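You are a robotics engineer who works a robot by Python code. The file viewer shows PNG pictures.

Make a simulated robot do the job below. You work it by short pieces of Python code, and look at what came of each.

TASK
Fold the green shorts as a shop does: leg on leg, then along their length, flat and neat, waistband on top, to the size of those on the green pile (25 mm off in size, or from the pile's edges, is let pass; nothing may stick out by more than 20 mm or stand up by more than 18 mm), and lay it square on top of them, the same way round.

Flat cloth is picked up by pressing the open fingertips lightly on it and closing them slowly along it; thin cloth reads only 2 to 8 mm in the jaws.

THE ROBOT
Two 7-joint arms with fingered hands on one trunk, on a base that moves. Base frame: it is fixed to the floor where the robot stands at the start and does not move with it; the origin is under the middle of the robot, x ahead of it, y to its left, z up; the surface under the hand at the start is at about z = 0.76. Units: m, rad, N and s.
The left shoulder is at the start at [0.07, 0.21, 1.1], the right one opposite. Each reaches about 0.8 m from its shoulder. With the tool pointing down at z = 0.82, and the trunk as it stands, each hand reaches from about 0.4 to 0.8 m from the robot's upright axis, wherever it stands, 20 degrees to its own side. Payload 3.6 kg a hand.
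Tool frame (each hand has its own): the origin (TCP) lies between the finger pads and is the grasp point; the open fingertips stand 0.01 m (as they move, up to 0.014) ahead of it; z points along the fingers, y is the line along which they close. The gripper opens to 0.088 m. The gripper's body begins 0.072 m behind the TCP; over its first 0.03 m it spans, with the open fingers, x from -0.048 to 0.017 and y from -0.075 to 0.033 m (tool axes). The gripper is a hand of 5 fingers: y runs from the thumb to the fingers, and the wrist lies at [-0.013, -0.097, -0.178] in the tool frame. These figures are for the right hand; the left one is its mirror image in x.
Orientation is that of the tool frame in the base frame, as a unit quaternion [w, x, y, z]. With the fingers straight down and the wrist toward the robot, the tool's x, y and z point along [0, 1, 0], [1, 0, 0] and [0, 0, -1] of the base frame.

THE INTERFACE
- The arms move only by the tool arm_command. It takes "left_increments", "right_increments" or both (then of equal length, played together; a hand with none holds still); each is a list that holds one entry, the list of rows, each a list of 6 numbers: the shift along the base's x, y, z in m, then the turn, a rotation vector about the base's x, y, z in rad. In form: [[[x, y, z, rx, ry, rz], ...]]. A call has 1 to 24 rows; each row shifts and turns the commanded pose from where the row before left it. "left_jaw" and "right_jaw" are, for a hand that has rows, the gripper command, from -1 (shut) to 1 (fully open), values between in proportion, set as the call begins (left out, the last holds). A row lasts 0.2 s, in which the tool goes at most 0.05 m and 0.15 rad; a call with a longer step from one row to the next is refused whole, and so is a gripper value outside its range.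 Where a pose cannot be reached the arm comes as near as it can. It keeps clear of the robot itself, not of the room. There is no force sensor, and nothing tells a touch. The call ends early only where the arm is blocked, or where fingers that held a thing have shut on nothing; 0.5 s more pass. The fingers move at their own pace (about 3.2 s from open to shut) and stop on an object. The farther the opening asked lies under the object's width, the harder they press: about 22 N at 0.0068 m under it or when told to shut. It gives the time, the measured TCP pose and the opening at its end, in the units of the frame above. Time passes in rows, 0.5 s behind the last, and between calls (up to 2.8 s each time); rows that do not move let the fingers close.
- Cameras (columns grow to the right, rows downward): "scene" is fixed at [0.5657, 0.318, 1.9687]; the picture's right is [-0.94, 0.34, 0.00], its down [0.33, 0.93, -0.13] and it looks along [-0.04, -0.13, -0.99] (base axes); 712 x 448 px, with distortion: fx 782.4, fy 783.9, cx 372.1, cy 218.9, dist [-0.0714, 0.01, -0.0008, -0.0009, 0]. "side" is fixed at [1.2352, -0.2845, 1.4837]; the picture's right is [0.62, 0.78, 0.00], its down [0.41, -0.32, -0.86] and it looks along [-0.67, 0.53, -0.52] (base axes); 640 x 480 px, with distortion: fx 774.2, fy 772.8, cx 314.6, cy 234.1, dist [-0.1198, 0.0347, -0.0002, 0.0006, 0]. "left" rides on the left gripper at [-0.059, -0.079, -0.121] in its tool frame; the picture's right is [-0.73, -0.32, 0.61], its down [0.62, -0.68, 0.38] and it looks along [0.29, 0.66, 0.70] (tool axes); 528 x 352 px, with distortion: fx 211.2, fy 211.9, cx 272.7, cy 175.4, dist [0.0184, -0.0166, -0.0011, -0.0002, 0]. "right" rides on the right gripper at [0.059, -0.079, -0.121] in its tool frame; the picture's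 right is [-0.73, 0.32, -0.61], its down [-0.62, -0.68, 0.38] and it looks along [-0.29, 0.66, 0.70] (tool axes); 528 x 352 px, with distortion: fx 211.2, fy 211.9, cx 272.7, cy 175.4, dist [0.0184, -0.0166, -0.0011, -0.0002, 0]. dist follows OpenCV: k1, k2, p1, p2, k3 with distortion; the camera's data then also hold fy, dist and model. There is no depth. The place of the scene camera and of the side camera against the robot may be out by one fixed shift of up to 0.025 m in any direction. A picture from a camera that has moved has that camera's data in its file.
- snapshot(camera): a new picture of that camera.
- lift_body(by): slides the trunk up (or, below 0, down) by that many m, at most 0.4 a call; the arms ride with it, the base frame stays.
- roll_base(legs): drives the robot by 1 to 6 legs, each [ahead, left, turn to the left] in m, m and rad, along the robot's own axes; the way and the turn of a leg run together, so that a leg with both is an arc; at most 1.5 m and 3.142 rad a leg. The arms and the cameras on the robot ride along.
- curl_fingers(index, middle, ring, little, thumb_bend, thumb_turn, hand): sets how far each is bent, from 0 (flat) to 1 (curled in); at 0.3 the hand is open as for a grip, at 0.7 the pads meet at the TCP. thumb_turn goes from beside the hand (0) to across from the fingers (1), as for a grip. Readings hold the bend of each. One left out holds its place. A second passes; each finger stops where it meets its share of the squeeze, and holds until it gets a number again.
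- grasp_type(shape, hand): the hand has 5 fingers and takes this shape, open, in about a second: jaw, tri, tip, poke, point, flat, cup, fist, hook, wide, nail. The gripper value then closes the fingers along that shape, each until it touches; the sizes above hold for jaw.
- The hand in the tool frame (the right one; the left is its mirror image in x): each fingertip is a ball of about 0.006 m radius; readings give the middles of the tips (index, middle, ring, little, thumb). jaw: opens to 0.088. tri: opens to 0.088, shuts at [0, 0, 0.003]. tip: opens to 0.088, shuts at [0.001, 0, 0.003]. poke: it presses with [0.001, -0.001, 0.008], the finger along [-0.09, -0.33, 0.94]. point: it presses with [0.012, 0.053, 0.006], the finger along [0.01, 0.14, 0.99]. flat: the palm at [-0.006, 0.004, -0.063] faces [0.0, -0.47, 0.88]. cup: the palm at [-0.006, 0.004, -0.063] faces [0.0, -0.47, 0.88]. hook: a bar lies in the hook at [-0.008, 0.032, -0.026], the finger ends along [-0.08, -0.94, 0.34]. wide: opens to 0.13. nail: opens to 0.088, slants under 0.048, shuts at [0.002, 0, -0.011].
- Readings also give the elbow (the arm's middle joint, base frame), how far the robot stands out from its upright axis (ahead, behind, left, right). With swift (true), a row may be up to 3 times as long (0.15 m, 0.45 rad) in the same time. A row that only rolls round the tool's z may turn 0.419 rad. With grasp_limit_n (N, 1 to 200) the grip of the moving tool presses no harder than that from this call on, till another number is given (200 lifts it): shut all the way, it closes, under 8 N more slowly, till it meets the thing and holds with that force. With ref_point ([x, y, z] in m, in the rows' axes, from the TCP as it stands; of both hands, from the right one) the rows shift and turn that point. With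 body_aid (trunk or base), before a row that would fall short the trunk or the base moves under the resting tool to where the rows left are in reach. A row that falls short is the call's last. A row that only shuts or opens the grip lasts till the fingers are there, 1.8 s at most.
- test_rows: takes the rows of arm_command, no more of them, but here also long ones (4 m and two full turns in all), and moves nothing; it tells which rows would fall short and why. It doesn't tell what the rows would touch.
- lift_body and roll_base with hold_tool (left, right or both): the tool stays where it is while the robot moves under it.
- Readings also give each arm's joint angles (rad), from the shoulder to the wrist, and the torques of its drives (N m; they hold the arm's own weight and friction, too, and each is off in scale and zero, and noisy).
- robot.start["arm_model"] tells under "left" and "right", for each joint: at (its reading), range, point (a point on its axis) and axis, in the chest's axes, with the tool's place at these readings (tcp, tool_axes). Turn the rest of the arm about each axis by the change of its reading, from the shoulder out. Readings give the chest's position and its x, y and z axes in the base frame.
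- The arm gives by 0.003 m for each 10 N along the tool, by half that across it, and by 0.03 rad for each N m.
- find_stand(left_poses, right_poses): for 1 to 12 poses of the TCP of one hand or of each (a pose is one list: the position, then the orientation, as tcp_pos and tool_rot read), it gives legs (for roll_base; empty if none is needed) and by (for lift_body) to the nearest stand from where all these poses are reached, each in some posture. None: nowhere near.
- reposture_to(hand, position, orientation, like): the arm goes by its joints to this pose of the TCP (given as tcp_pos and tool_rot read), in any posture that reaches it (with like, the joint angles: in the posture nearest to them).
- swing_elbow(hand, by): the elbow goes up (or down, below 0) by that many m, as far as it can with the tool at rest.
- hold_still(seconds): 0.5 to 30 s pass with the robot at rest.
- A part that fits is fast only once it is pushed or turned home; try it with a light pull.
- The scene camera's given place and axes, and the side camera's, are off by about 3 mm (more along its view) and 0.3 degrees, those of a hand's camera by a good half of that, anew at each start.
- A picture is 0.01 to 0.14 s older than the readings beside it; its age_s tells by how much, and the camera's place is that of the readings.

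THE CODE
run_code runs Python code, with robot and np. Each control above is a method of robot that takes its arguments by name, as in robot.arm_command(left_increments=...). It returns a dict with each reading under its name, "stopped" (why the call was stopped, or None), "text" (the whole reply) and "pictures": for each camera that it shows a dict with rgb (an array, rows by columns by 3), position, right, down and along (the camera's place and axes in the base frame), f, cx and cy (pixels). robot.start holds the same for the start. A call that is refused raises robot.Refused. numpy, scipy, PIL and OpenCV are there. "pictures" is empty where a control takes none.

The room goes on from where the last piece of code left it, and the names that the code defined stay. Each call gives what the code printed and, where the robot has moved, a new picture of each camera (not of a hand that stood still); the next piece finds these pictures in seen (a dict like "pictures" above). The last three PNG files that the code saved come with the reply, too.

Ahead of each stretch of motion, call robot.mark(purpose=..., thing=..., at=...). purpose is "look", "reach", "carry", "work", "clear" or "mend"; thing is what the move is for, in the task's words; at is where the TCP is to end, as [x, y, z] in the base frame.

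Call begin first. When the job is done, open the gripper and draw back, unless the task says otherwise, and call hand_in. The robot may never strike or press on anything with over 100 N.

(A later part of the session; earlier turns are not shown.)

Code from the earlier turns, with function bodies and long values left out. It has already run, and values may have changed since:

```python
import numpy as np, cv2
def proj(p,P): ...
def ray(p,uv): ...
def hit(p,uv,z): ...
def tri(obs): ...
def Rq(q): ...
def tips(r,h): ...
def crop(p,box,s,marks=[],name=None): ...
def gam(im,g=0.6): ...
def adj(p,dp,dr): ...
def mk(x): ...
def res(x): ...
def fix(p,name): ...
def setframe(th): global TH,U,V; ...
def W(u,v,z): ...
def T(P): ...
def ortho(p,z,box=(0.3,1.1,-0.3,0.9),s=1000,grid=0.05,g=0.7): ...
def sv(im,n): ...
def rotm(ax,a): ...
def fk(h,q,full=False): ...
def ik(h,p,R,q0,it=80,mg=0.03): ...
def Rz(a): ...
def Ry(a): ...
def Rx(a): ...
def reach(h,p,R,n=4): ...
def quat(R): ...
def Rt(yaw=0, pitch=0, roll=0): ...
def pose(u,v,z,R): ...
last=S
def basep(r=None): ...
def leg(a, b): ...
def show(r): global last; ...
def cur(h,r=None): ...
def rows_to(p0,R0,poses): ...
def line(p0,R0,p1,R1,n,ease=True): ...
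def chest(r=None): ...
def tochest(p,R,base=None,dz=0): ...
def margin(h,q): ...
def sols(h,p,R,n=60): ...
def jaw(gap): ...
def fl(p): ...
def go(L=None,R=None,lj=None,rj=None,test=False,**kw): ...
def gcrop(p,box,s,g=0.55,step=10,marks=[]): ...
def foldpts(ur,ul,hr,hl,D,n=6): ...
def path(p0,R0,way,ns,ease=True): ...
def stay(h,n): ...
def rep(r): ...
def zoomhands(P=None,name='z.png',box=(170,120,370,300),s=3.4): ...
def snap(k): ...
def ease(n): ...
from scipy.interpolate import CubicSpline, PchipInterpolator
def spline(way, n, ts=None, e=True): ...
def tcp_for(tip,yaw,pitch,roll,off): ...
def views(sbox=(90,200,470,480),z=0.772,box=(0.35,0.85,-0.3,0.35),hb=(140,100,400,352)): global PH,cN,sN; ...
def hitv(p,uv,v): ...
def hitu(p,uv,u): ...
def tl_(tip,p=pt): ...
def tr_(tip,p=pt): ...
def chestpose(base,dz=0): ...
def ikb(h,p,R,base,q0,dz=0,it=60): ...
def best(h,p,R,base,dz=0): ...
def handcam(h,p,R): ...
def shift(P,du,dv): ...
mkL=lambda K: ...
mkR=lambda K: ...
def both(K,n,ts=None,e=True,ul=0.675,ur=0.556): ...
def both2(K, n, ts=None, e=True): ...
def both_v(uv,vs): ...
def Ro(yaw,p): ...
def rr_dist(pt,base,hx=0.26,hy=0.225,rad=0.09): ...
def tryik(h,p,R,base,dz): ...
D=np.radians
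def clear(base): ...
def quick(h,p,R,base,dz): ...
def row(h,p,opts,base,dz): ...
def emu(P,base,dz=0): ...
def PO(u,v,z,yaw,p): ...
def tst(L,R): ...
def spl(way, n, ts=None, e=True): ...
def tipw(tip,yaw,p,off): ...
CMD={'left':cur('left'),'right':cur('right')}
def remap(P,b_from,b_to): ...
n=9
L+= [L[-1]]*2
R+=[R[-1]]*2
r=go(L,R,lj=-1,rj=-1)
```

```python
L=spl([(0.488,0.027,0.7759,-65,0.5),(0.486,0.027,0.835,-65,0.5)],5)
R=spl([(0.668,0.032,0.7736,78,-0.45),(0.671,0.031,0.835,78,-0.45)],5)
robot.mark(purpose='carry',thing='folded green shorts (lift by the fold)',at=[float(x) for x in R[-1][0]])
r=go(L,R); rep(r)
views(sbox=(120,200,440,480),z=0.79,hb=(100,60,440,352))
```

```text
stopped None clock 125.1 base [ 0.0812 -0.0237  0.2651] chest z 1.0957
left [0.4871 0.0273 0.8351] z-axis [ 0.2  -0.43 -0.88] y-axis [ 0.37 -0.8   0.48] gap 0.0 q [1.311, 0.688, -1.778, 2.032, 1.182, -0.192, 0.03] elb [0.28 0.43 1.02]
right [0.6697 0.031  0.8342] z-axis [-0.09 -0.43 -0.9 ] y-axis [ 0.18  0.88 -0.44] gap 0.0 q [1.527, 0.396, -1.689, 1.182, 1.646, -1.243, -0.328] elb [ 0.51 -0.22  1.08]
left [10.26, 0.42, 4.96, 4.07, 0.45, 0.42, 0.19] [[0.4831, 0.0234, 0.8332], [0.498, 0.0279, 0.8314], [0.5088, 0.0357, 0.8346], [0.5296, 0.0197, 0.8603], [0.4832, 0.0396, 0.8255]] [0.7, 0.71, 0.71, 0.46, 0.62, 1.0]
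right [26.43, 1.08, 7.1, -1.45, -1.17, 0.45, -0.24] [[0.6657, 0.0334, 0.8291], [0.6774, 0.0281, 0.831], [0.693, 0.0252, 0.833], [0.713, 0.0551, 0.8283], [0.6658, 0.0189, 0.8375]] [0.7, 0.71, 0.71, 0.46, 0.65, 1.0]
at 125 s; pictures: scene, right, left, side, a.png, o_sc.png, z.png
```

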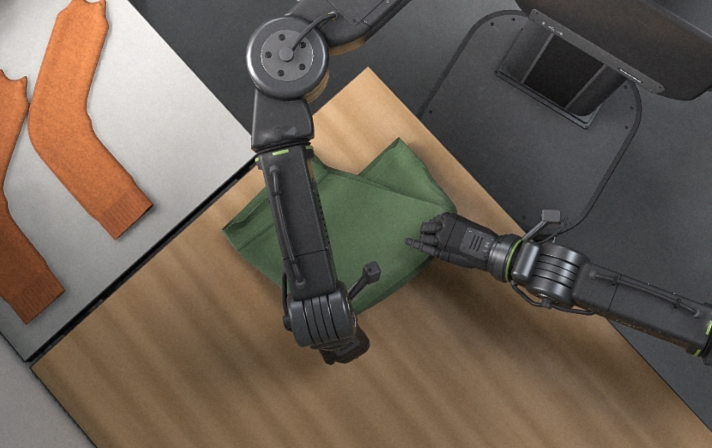

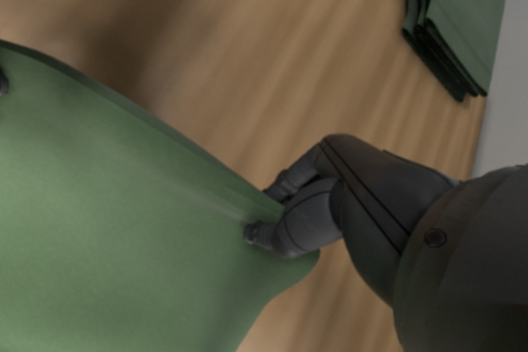

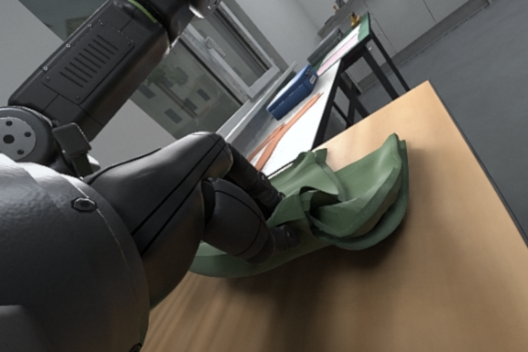

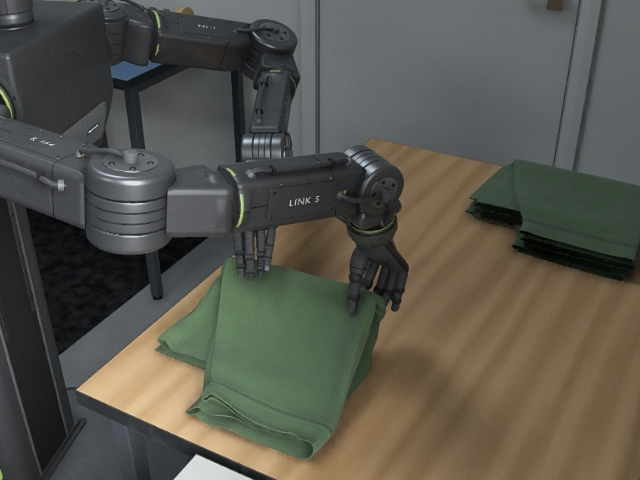

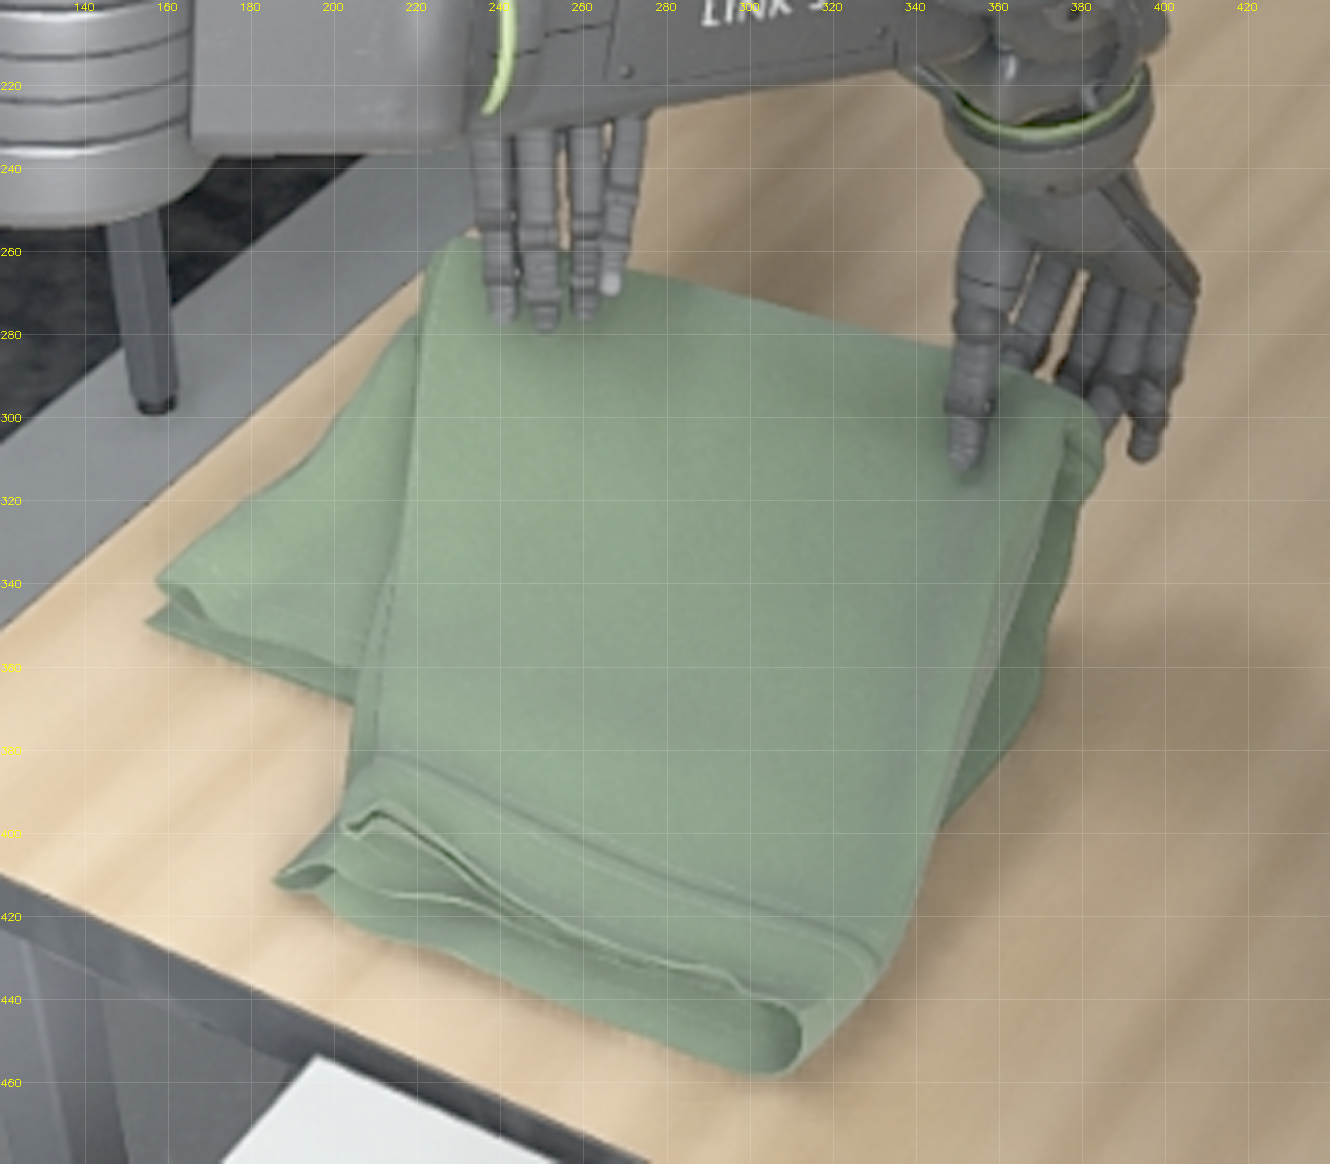

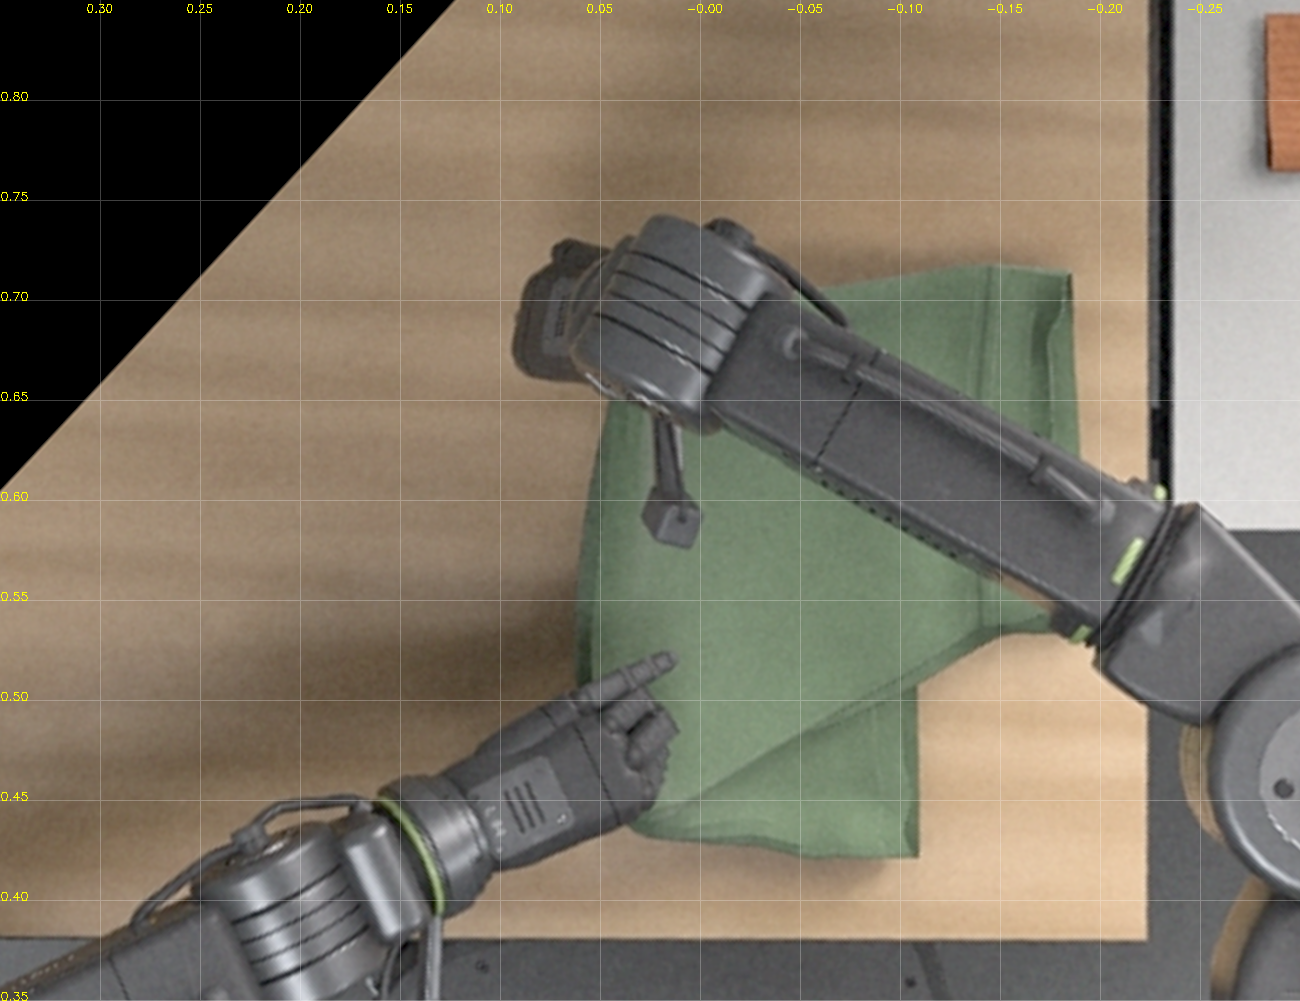

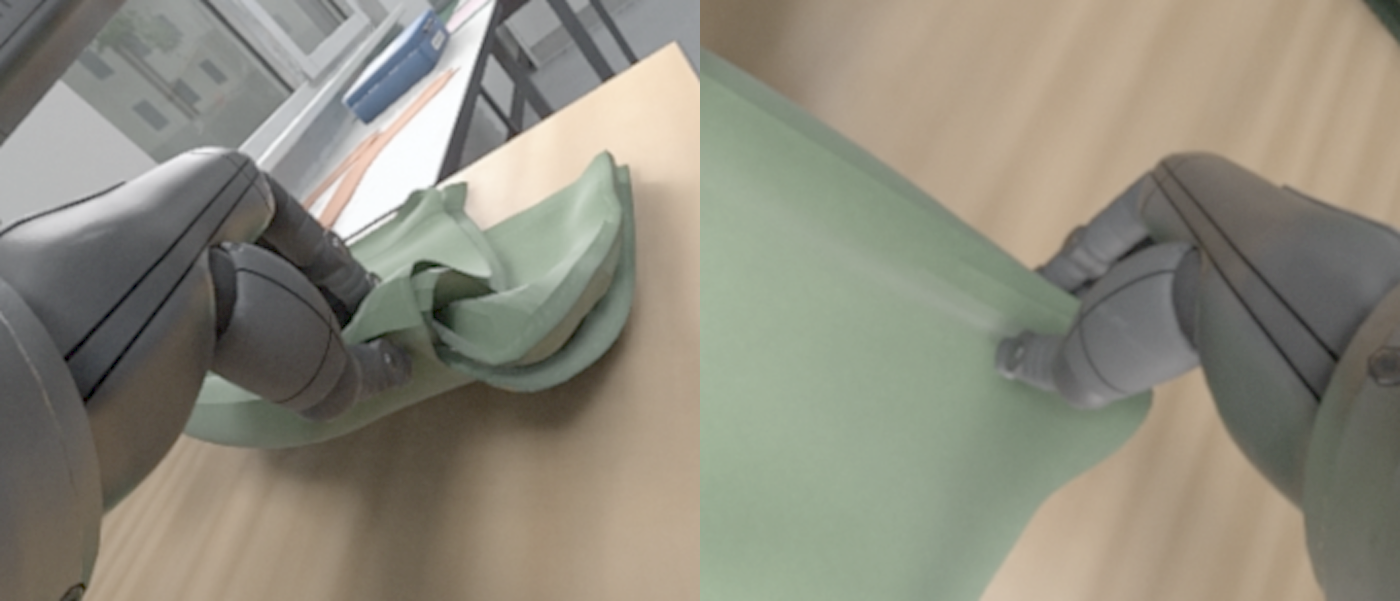

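```python
fb=np.array([0.31,0.35,D(45)])
b0=basep()
for pl,pr,z0 in [(0.3,-0.2,1.08),(0.15,-0.1,1.08),(0.0,0.0,1.08),(0.0,0.0,1.06)]:
    SL=PO(0.755,0.40,z0,-66.5,pl); SR=PO(0.940,0.40,z0,76.5,pr)
    eL,eR=remap([SL,SR],fb,b0)
    a=T(eL[0]); b=T(eR[0]); dy=np.degrees(b0[2]-fb[2])
    print(pl,pr,z0,np.round(a,3),np.round(b,3),round(dy,1))
    def pair(cu,cv,z,ang,pl,pr,d=0.185):
        e=np.array([np.cos(D(ang)),np.sin(D(ang))])*d/2
        return PO(cu-e[0],cv-e[1],z,-66.5+ang,pl),PO(cu+e[0],cv+e[1],z,76.5+ang,pr)
    m=(a+b)/2
    way=np.array([(0.5785,0.029,0.835,1.3,0.5,-0.45),(0.58,-0.05,0.93,0,0.38,-0.33),(0.582,-0.13,1.015,-5,0.25*0.5+pl*0.5,-0.1+pr*0.5),(m[0],m[1],z0,dy,pl,pr)])
    f=PchipInterpolator([0,0.3,0.6,1],way,axis=0)
    PP=[pair(*x) for x in f(ease(16))]
    L=[p[0] for p in PP]; R=[p[1] for p in PP]
    print(tst(L,R))
```

```text
0.3 -0.2 1.08 [ 0.492 -0.202  1.08 ] [ 0.653 -0.294  1.08 ] -29.8
every row is in reach
0.15 -0.1 1.08 [ 0.492 -0.202  1.08 ] [ 0.653 -0.294  1.08 ] -29.8
every row is in reach
0.0 0.0 1.08 [ 0.492 -0.202  1.08 ] [ 0.653 -0.294  1.08 ] -29.8
every row is in reach
0.0 0.0 1.06 [ 0.492 -0.202  1.06 ] [ 0.653 -0.294  1.06 ] -29.8
every row is in reach
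at 125 s; pictures: scene, side
```

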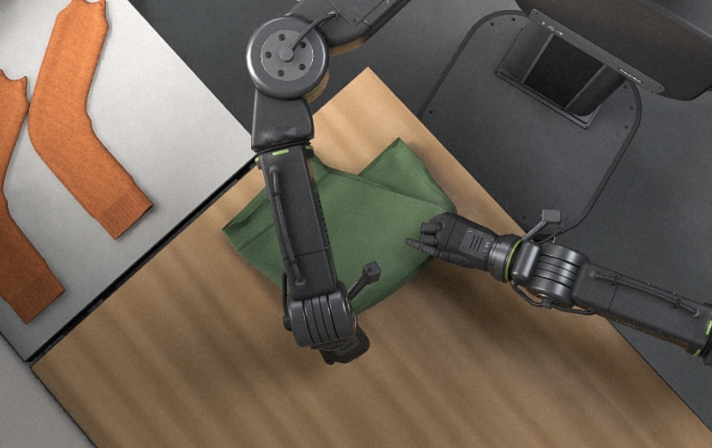

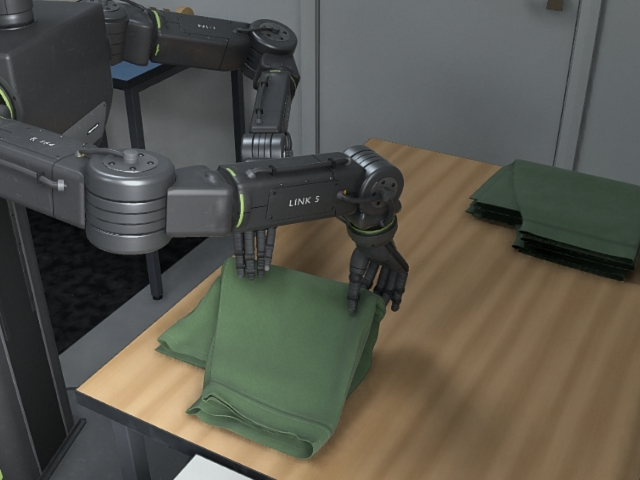

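```python
def pair(cu,cv,z,ang,pl,pr,d=0.185):
    e=np.array([np.cos(D(ang)),np.sin(D(ang))])*d/2
    return PO(cu-e[0],cv-e[1],z,-66.5+ang,pl),PO(cu+e[0],cv+e[1],z,76.5+ang,pr)
def pairpath(way,n,ts=None,e=True):
    way=np.array(way,float); ts=np.linspace(0,1,len(way)) if ts is None else ts
    f=PchipInterpolator(ts,way,axis=0); s=ease(n) if e else np.arange(1,n+1)/n
    PP=[pair(*x) for x in f(s)]
    return [p[0] for p in PP],[p[1] for p in PP]
SL,SR=pair(0.8475,0.41,1.075,0,0.1,-0.05)
eL,eR=remap([SL,SR],fb,b0); m=(T(eL[0])+T(eR[0]))/2; print(m)
L,R=pairpath([(0.5785,0.029,0.835,1.3,0.5,-0.45),(0.58,-0.045,0.93,0,0.38,-0.33),(0.58,-0.125,1.02,-6,0.2,-0.15),(m[0],m[1],1.075,dy,0.1,-0.05)],18,[0,0.28,0.58,1])
t=tst(L,R); print(t)
if t.startswith('every'):
    robot.mark(purpose='carry',thing='folded green shorts (lift free of the table)',at=[float(x) for x in R[-1][0]])
    r=go(L,R); rep(r)
    sN=snap('side'); sv(gcrop(sN,(0,0,400,480),2.6,step=20),'a.png')
    PH=zoomhands(box=(60,0,460,352),s=1.75)
```

```text
[ 0.57742354 -0.23887595  1.075     ]
every row is in reach
stopped None clock 129.3 base [ 0.0813 -0.0236  0.2651] chest z 1.0955
left [ 0.4982 -0.1942  1.0747] z-axis [-0.01 -0.1  -0.99] y-axis [-0.11 -0.99  0.1 ] gap 0.0 q [1.861, -0.244, -1.412, 1.162, 2.164, -1.101, -0.559] elb [0.39 0.17 1.18]
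right [ 0.657  -0.2854  1.074 ] z-axis [-0.04 -0.04 -1.  ] y-axis [ 0.68  0.73 -0.06] gap 0.0 q [2.068, 1.349, -1.642, 1.599, 1.855, -1.412, -0.26] elb [ 0.36 -0.47  1.14]
left [12.27, 1.87, 6.22, 0.03, 1.14, -0.52, 0.23] [[0.4928, -0.1946, 1.0722], [0.5081, -0.1973, 1.07], [0.5211, -0.198, 1.0737], [0.5297, -0.2305, 1.0885], [0.5008, -0.1783, 1.0699]] [0.7, 0.71, 0.71, 0.46, 0.62, 1.0]
right [13.94, -2.28, 7.91, -2.47, -1.74, 0.74, -0.25] [[0.6561, -0.2799, 1.0699], [0.664, -0.2897, 1.0696], [0.6742, -0.3021, 1.0724], [0.7062, -0.2864, 1.0805], [0.6472, -0.2939, 1.0721]] [0.7, 0.71, 0.71, 0.46, 0.65, 1.0]
at 131 s; pictures: scene, right, left, side, a.png, z.png
```

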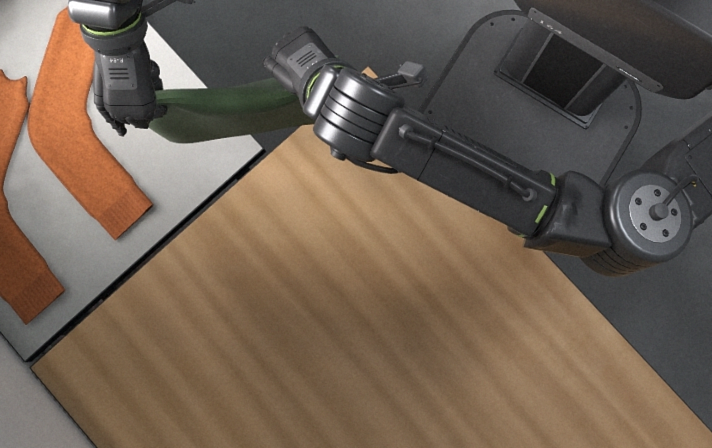

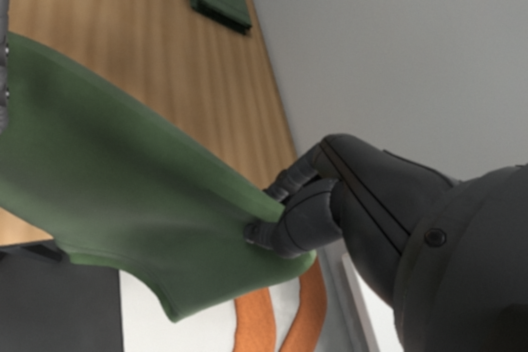

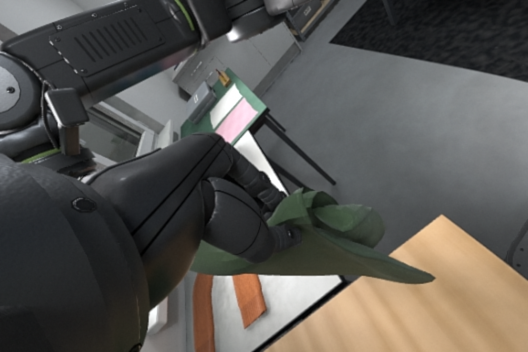

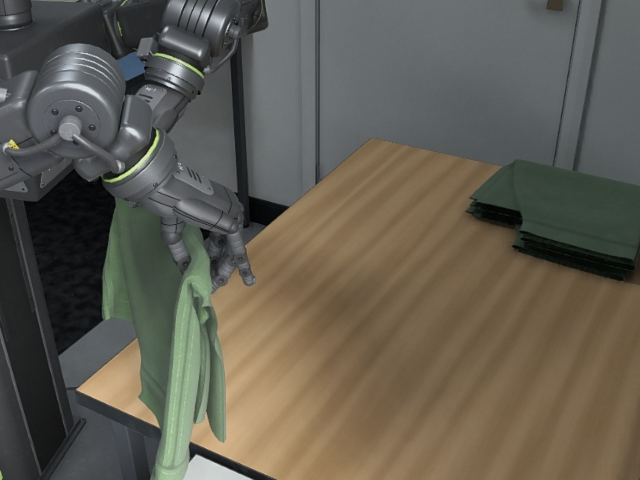

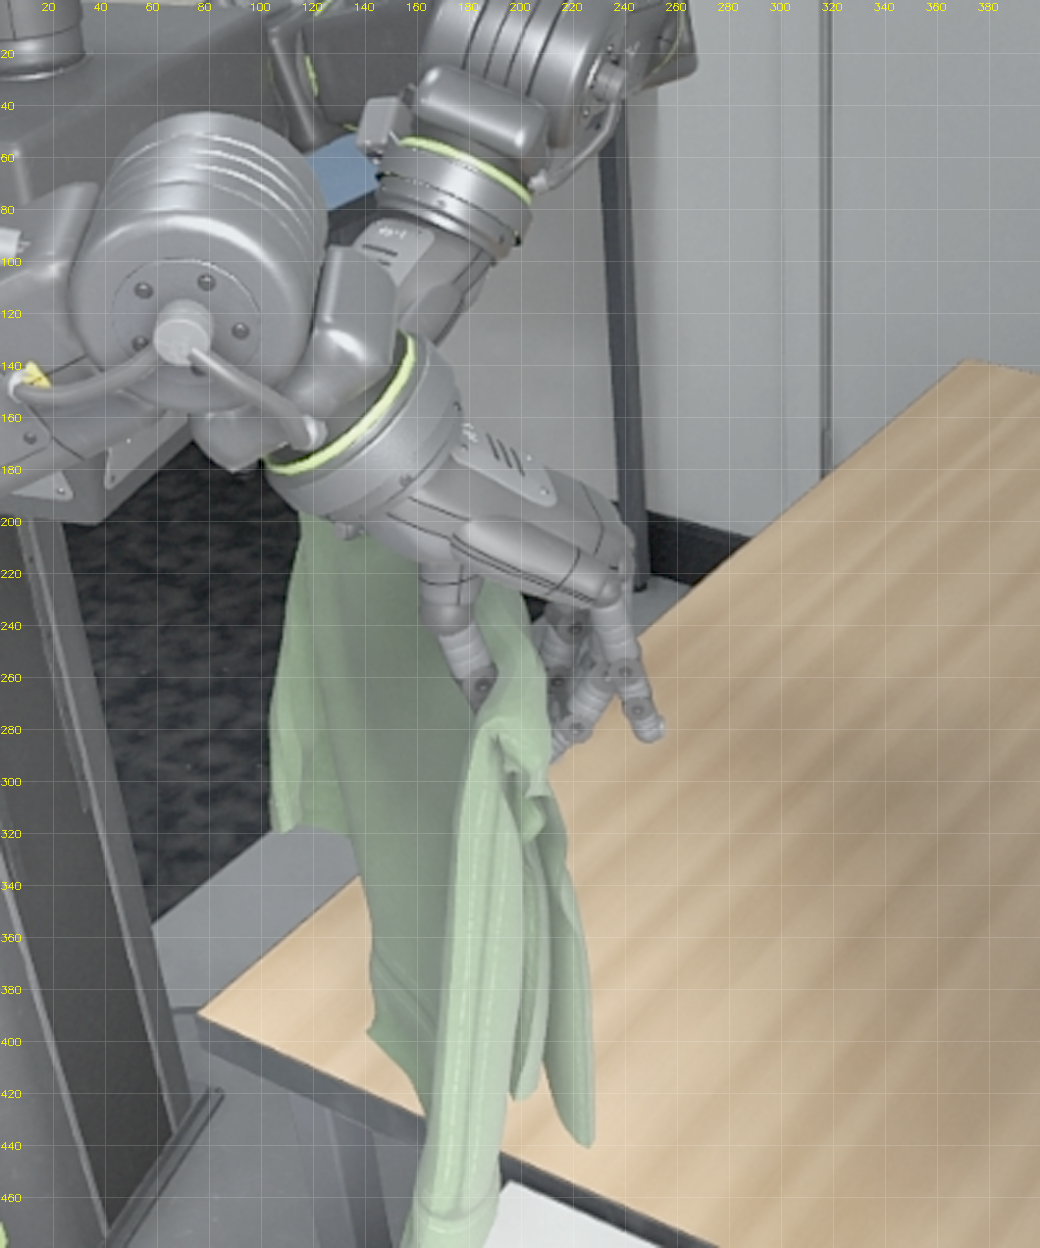

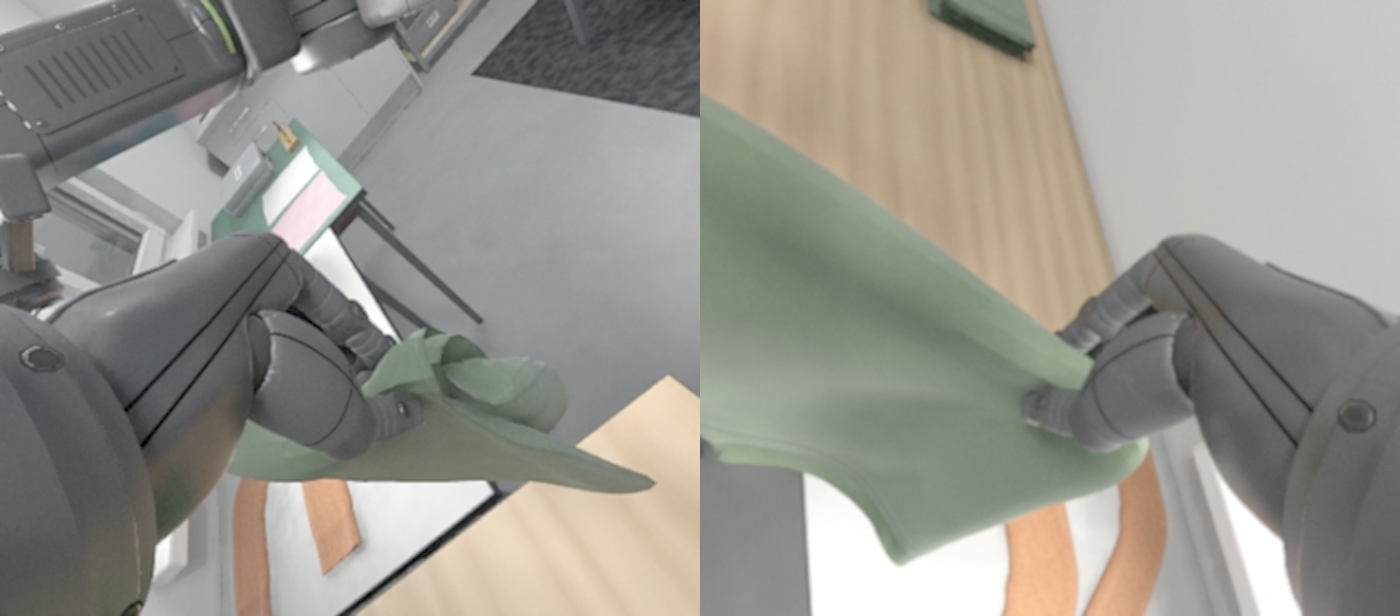

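```python
cN=snap('scene')
sv(np.hstack([gam(crop(PH['left'],(260,160,460,300),3.4),0.5),gam(crop(PH['right'],(30,200,230,340),3.4),0.5)]),'z.png')
sv(gcrop(cN,(90,0,400,170),4,step=20),'c.png')
sv(gcrop(sN,(80,260,280,480),5,step=10),'a.png')
```

```text
at 134 s; pictures: z.png, c.png, a.png
```

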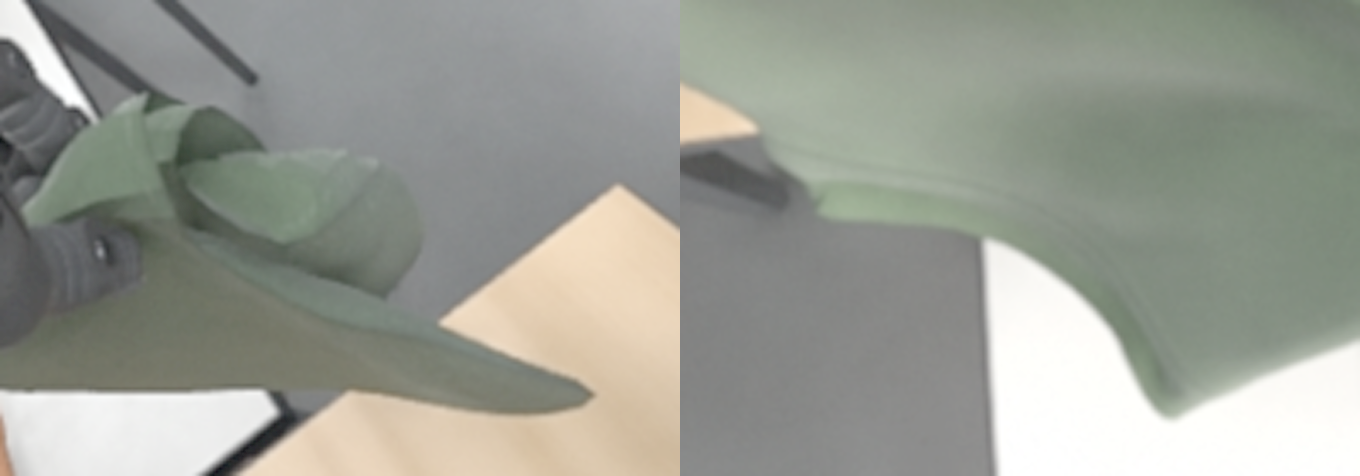

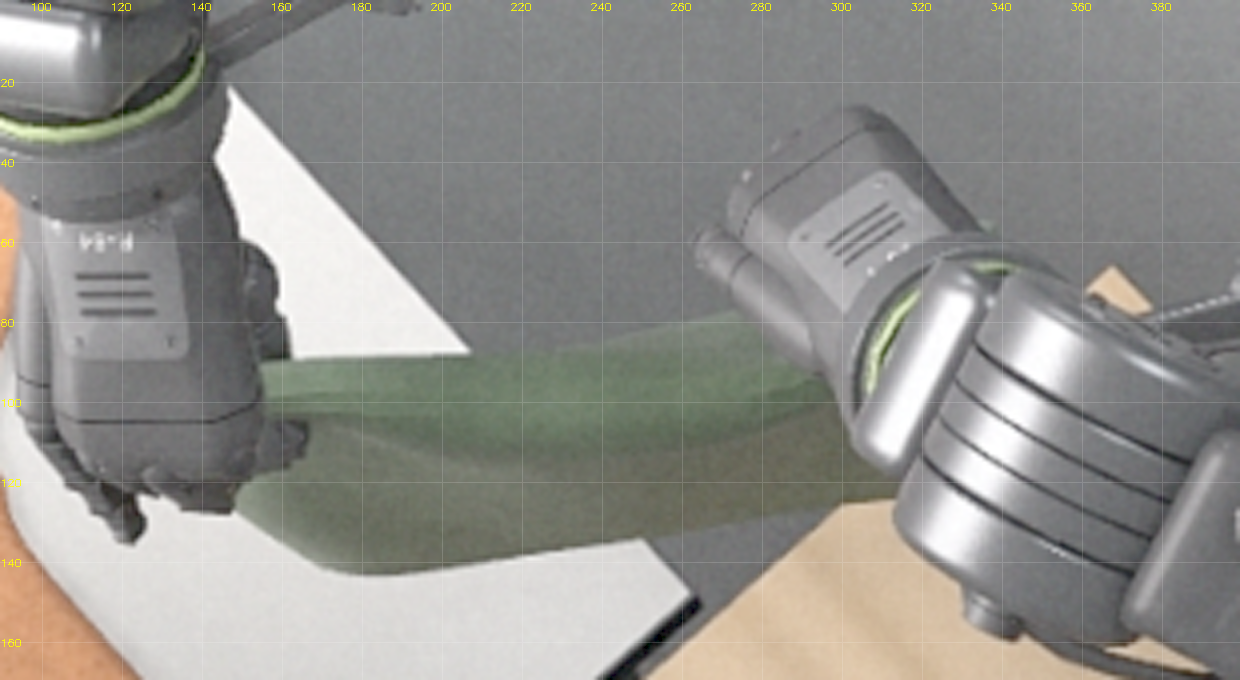

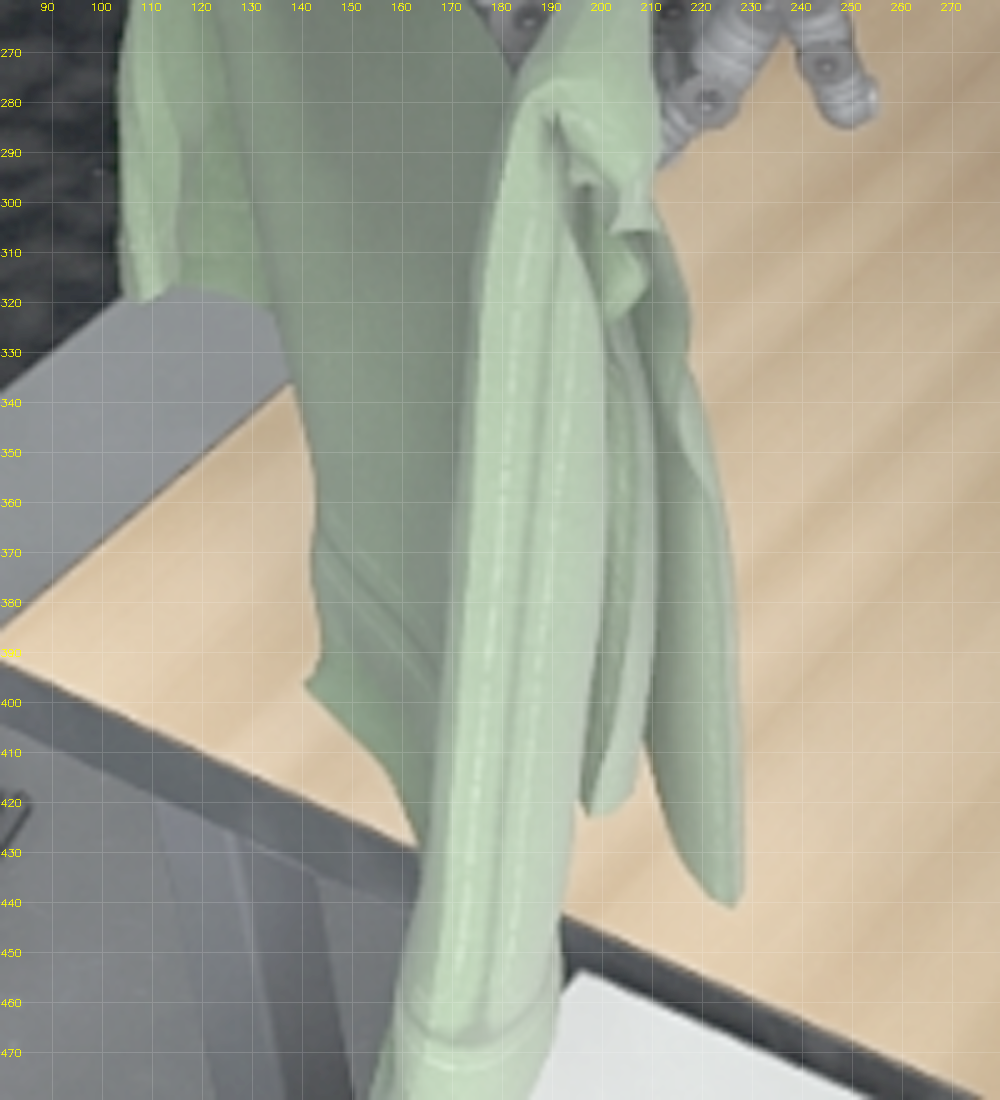

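```python
def loc(X,c=(0.5776,-0.2398),ang=-29.8):
    t=T(X); d=Rz(D(-ang))[:2,:2]@(t[:2]-np.array(c)); return np.round([d[0],d[1],t[2]-1.0745],4)
pl_,pr_=PH['left'],PH['right']
X,e=tri([(sN,(141,396)),(pr_,(30+(818-680)/3.4,200+212/3.4))]); print('waist near',loc(X),e)
X,e=tri([(sN,(107,319)),(pl_,(260+415/3.4,160+250/3.4))]); print('upper hem outer',loc(X),e)
X,e=tri([(sN,(226,440)),(cN,(182,143))]); print('lower hem inner',loc(X),e)
def along(p,uv,zs):
    for z in zs: print('   ',loc(hit(p,uv,1.0745+z)))
print('waist far'); along(pr_,(30+(1170-680)/3.4,200+416/3.4),[-0.2,-0.21,-0.22,-0.23])
print('lower hem outer'); along(pl_,(260+592/3.4,160+396/3.4),[-0.16,-0.17,-0.18,-0.19,-0.2])
print('upper hem inner'); along(sN,(199,422),[-0.15,-0.16,-0.17,-0.18,-0.19])
print('lower hem inner'); along(sN,(226,440),[-0.16,-0.17,-0.18,-0.19,-0.2])
print('upper hem outer'); along(sN,(107,319),[-0.15,-0.16,-0.17,-0.18,-0.19])
```

```text
waist near [-0.0174 -0.0499 -0.2131] [array([-2.4,  0.4]), array([ 2.3, -2.2])]
upper hem outer [-0.1193 -0.0384 -0.1742] [array([6.2, 0.4]), array([ 0.6, -5.9])]
lower hem inner [ 0.1079 -0.0019 -0.1969] [array([-1.6, -0.2]), array([-0.3,  1.1])]
waist far
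    [ 0.1119 -0.0891 -0.2   ]
    [ 0.1148 -0.0901 -0.21  ]
    [ 0.1177 -0.0911 -0.22  ]
    [ 0.1207 -0.0921 -0.23  ]
lower hem outer
    [-0.1573  0.0219 -0.16  ]
    [-0.1563  0.0205 -0.17  ]
    [-0.1554  0.0191 -0.18  ]
    [-0.1544  0.0177 -0.19  ]
    [-0.1535  0.0163 -0.2   ]
upper hem inner
    [ 0.1158 -0.0298 -0.15  ]
    [ 0.1062 -0.0264 -0.16  ]
    [ 0.0966 -0.0229 -0.17  ]
    [ 0.087  -0.0194 -0.18  ]
    [ 0.0774 -0.0159 -0.19  ]
lower hem inner
    [ 0.142  -0.0142 -0.16  ]
    [ 0.1331 -0.0105 -0.17  ]
    [ 0.1241 -0.0068 -0.18  ]
    [ 0.1151 -0.0031 -0.19  ]
    [ 0.1062  0.0006 -0.2   ]
upper hem outer
    [-0.0915 -0.0521 -0.15  ]
    [-0.1049 -0.0491 -0.16  ]
    [-0.1184 -0.046  -0.17  ]
    [-0.1318 -0.0429 -0.18  ]
    [-0.1452 -0.0398 -0.19  ]
at 134 s; pictures: none, as the robot has not moved
```

```python
b0=basep(); lg=leg(b0,fb); print(lg)
def arc(a,lg,s):
    th=lg[2]*s; d=np.array(lg[:2])*s
    if abs(th)>1e-6: d=np.array([[np.sin(th),-(1-np.cos(th))],[1-np.cos(th),np.sin(th)]])/th@d
    p=np.array(a[:2])+Rz(a[2])[:2,:2]@d; return np.array([p[0],p[1],a[2]+th])
ok=True
for s in np.linspace(0,1,11):
    b=arc(b0,lg,s); c=clear(b); P=remap([CMD['left'],CMD['right']],b0,b)
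    print(np.round(b,3),np.round(c,3),np.round(T(P[0][0]),3),np.round(T(P[1][0]),3))
```

```text
[0.38962561620080666, 0.21093946995443724, 0.5203145498601327]
[ 0.081 -0.024  0.265] [0.074 0.331] [ 0.497 -0.193  1.075] [ 0.658 -0.285  1.075]
[0.113 0.008 0.317] [0.056 0.293] [ 0.537 -0.14   1.075] [ 0.702 -0.223  1.075]
[0.142 0.041 0.369] [0.057 0.257] [ 0.573 -0.084  1.075] [ 0.743 -0.159  1.075]
[0.17  0.075 0.421] [0.077 0.222] [ 0.607 -0.027  1.075] [ 0.78  -0.093  1.075]
[0.196 0.111 0.473] [0.103 0.189] [0.638 0.031 1.075] [ 0.814 -0.025  1.075]
[0.22  0.148 0.525] [0.126 0.158] [0.666 0.092 1.075] [0.844 0.044 1.075]
[0.242 0.187 0.577] [0.146 0.129] [0.69  0.153 1.075] [0.871 0.115 1.075]
[0.262 0.226 0.629] [0.147 0.102] [0.711 0.216 1.075] [0.894 0.187 1.075]
[0.28  0.267 0.681] [0.106 0.077] [0.729 0.28  1.075] [0.913 0.261 1.075]
[0.296 0.308 0.733] [0.066 0.054] [0.744 0.345 1.075] [0.929 0.335 1.075]
[0.31  0.35  0.785] [0.03  0.033] [0.755 0.41  1.075] [0.94  0.41  1.075]
at 134 s; pictures: none, as the robot has not moved
```

```python
robot.mark(purpose='carry',thing='folded green shorts (to the green pile)',at=[float(x) for x in SR[0]])
r=robot.roll_base(legs=[lg]); show(r); print(r['text'][:300]); CMD={'left':cur('left'),'right':cur('right')}; rep(r)
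print(clear(basep()))
sN=snap('side'); sv(gcrop(sN,(380,0,640,320),3.6,step=20),'a.png')
PH=zoomhands(box=(0,0,528,352),s=1.35)
```

```text
stopped None clock 136.9 base [0.3027 0.3505 0.7881] chest z 1.0955
left [0.7524 0.411  1.0745] z-axis [ 0.04 -0.09 -1.  ] y-axis [ 0.4  -0.91  0.1 ] gap 0.0 q [1.861, -0.244, -1.412, 1.162, 2.166, -1.101, -0.559] elb [0.47 0.67 1.18]
right [0.9359 0.4113 1.0735] z-axis [-0.01 -0.05 -1.  ] y-axis [ 0.23  0.97 -0.05] gap 0.0 q [2.068, 1.353, -1.641, 1.602, 1.854, -1.407, -0.26] elb [0.77 0.1  1.14]
clock: 136.9
left_tcp_pos: [0.5296, 0.6742, 1.0745]
left_tool_rot: [0.045, 0.917, 0.395, 0.021]
left_finger_gap: 0.0
left_shape: jaw
left_bend: [0.7, 0.71, 0.71, 0.46, 0.62, 1.0]
left_fingertips: [[-0.006, 0.0008, 0.0032], [0.0102, 0.0015, 0.0049], [0.0232, 0.0011, 0.0012], [0.0355, 0.0337, -0.0103]
left [12.48, 1.81, 6.38, 0.51, 0.97, -0.34, 0.28] [[0.7473, 0.4076, 1.0714], [0.7625, 0.4133, 1.0698], [0.7741, 0.4192, 1.0735], [0.7978, 0.3953, 1.0882], [0.7466, 0.4261, 1.0697]] [0.7, 0.71, 0.71, 0.46, 0.62, 1.0]
right [13.8, -2.35, 8.39, -1.61, -1.36, 0.71, -0.25] [[0.9324, 0.4156, 1.0694], [0.9446, 0.41, 1.0695], [0.9592, 0.4055, 1.072], [0.979, 0.435, 1.0802], [0.9315, 0.3989, 1.0704]] [0.7, 0.71, 0.71, 0.46, 0.66, 1.0]
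(np.float64(0.034735344945108534), np.float64(0.04008028004745179))
at 138 s; pictures: scene, right, left, side, a.png, z.png
```

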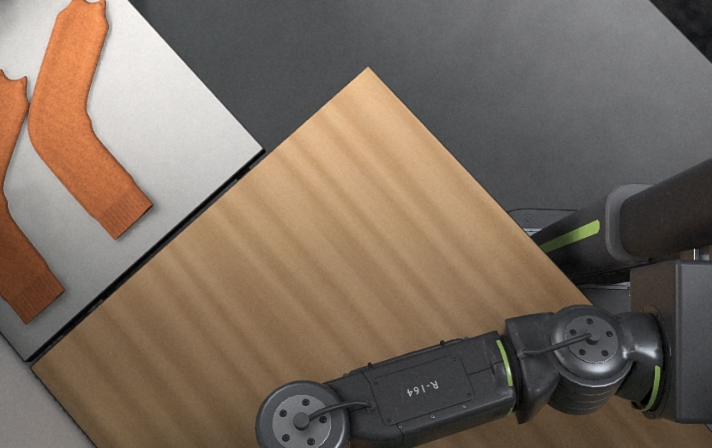

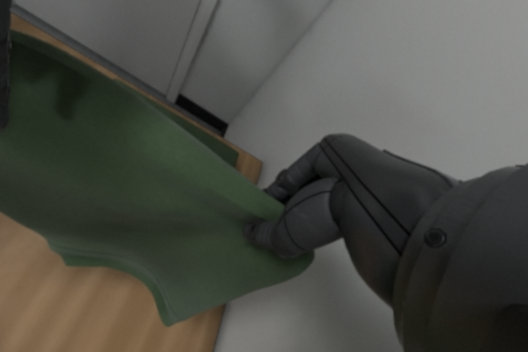

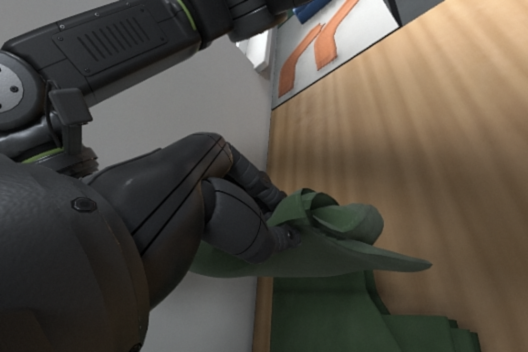

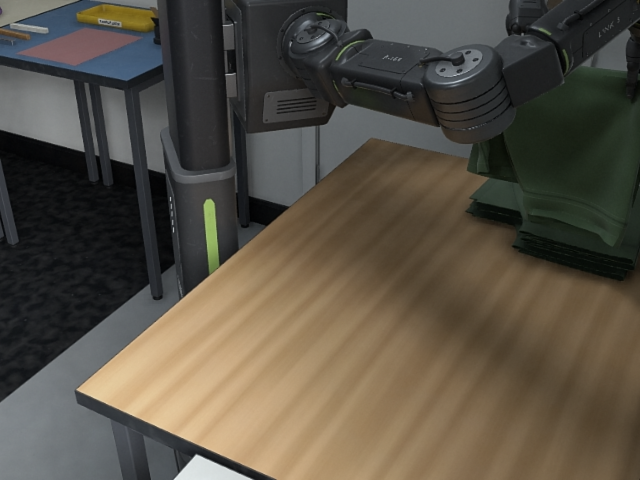

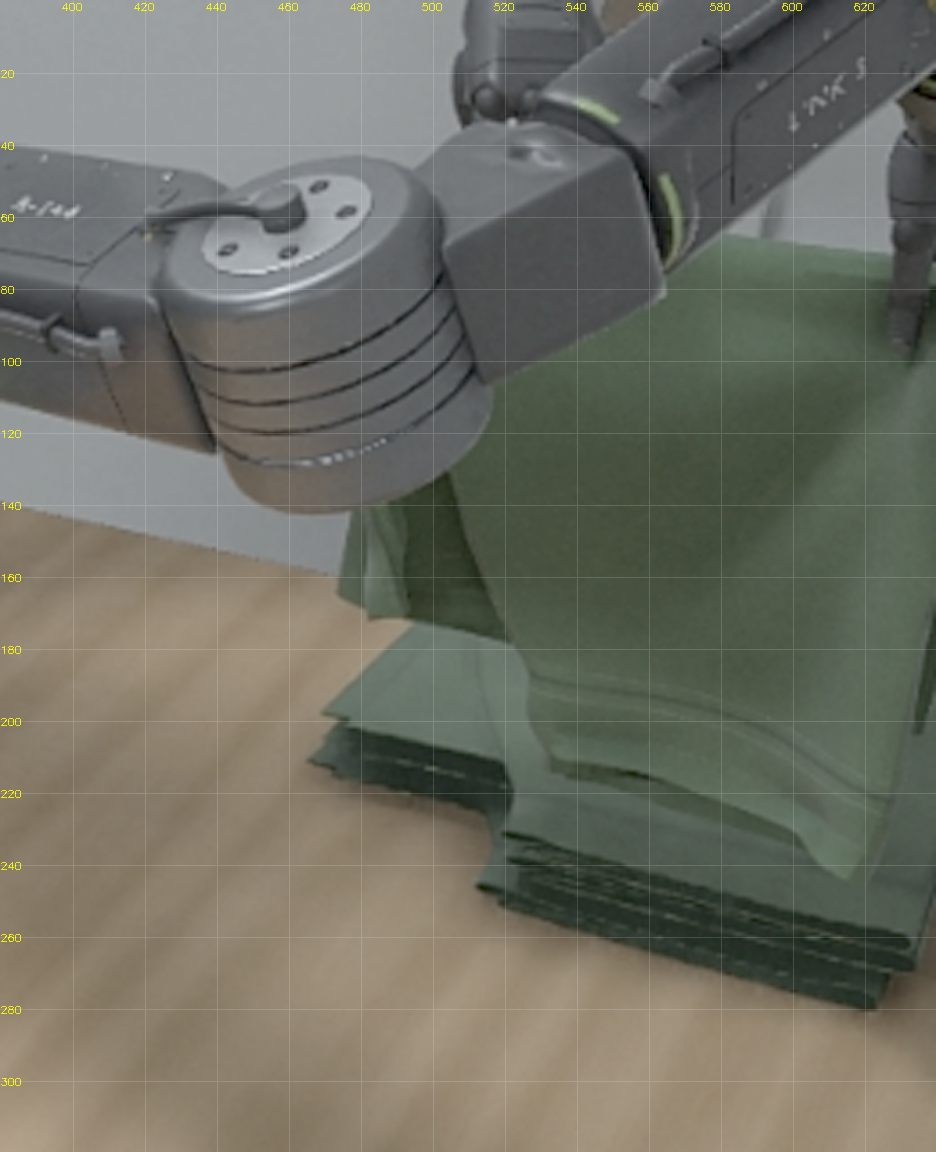

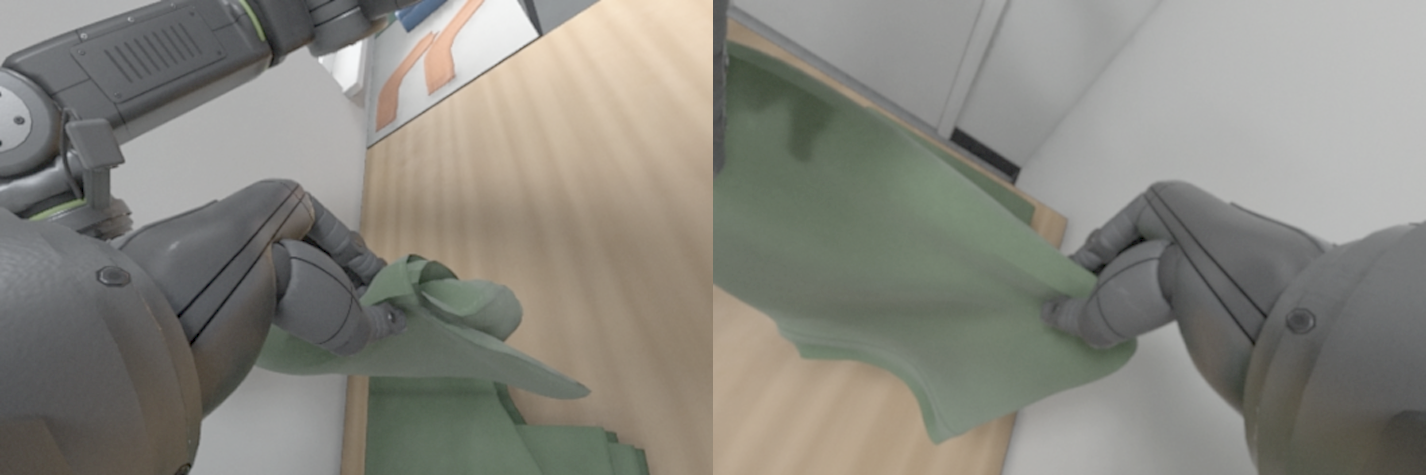

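```python
sN=snap('side'); PH={k:robot.snapshot(camera=k)['pictures'][k] for k in ['left','right']}
PILE=dict(left=PH['left'],right=PH['right'],side=sN)
a=ortho(PH['left'],0.801,box=(0.62,1.05,0.3,0.72),s=1600); b=ortho(PH['right'],0.801,box=(0.62,1.05,0.3,0.72),s=1600)
sv(np.hstack([a,b]),'o.png')
sv(ortho(sN,0.801,box=(0.62,1.05,0.3,0.72),s=2200),'o2.png')
sv(np.hstack([gam(crop(PH['left'],(250,190,510,352),3),0.45),gam(crop(PH['right'],(30,190,230,352),3),0.45)]),'z.png')
```

```text
at 141 s; pictures: o.png, o2.png, z.png
```

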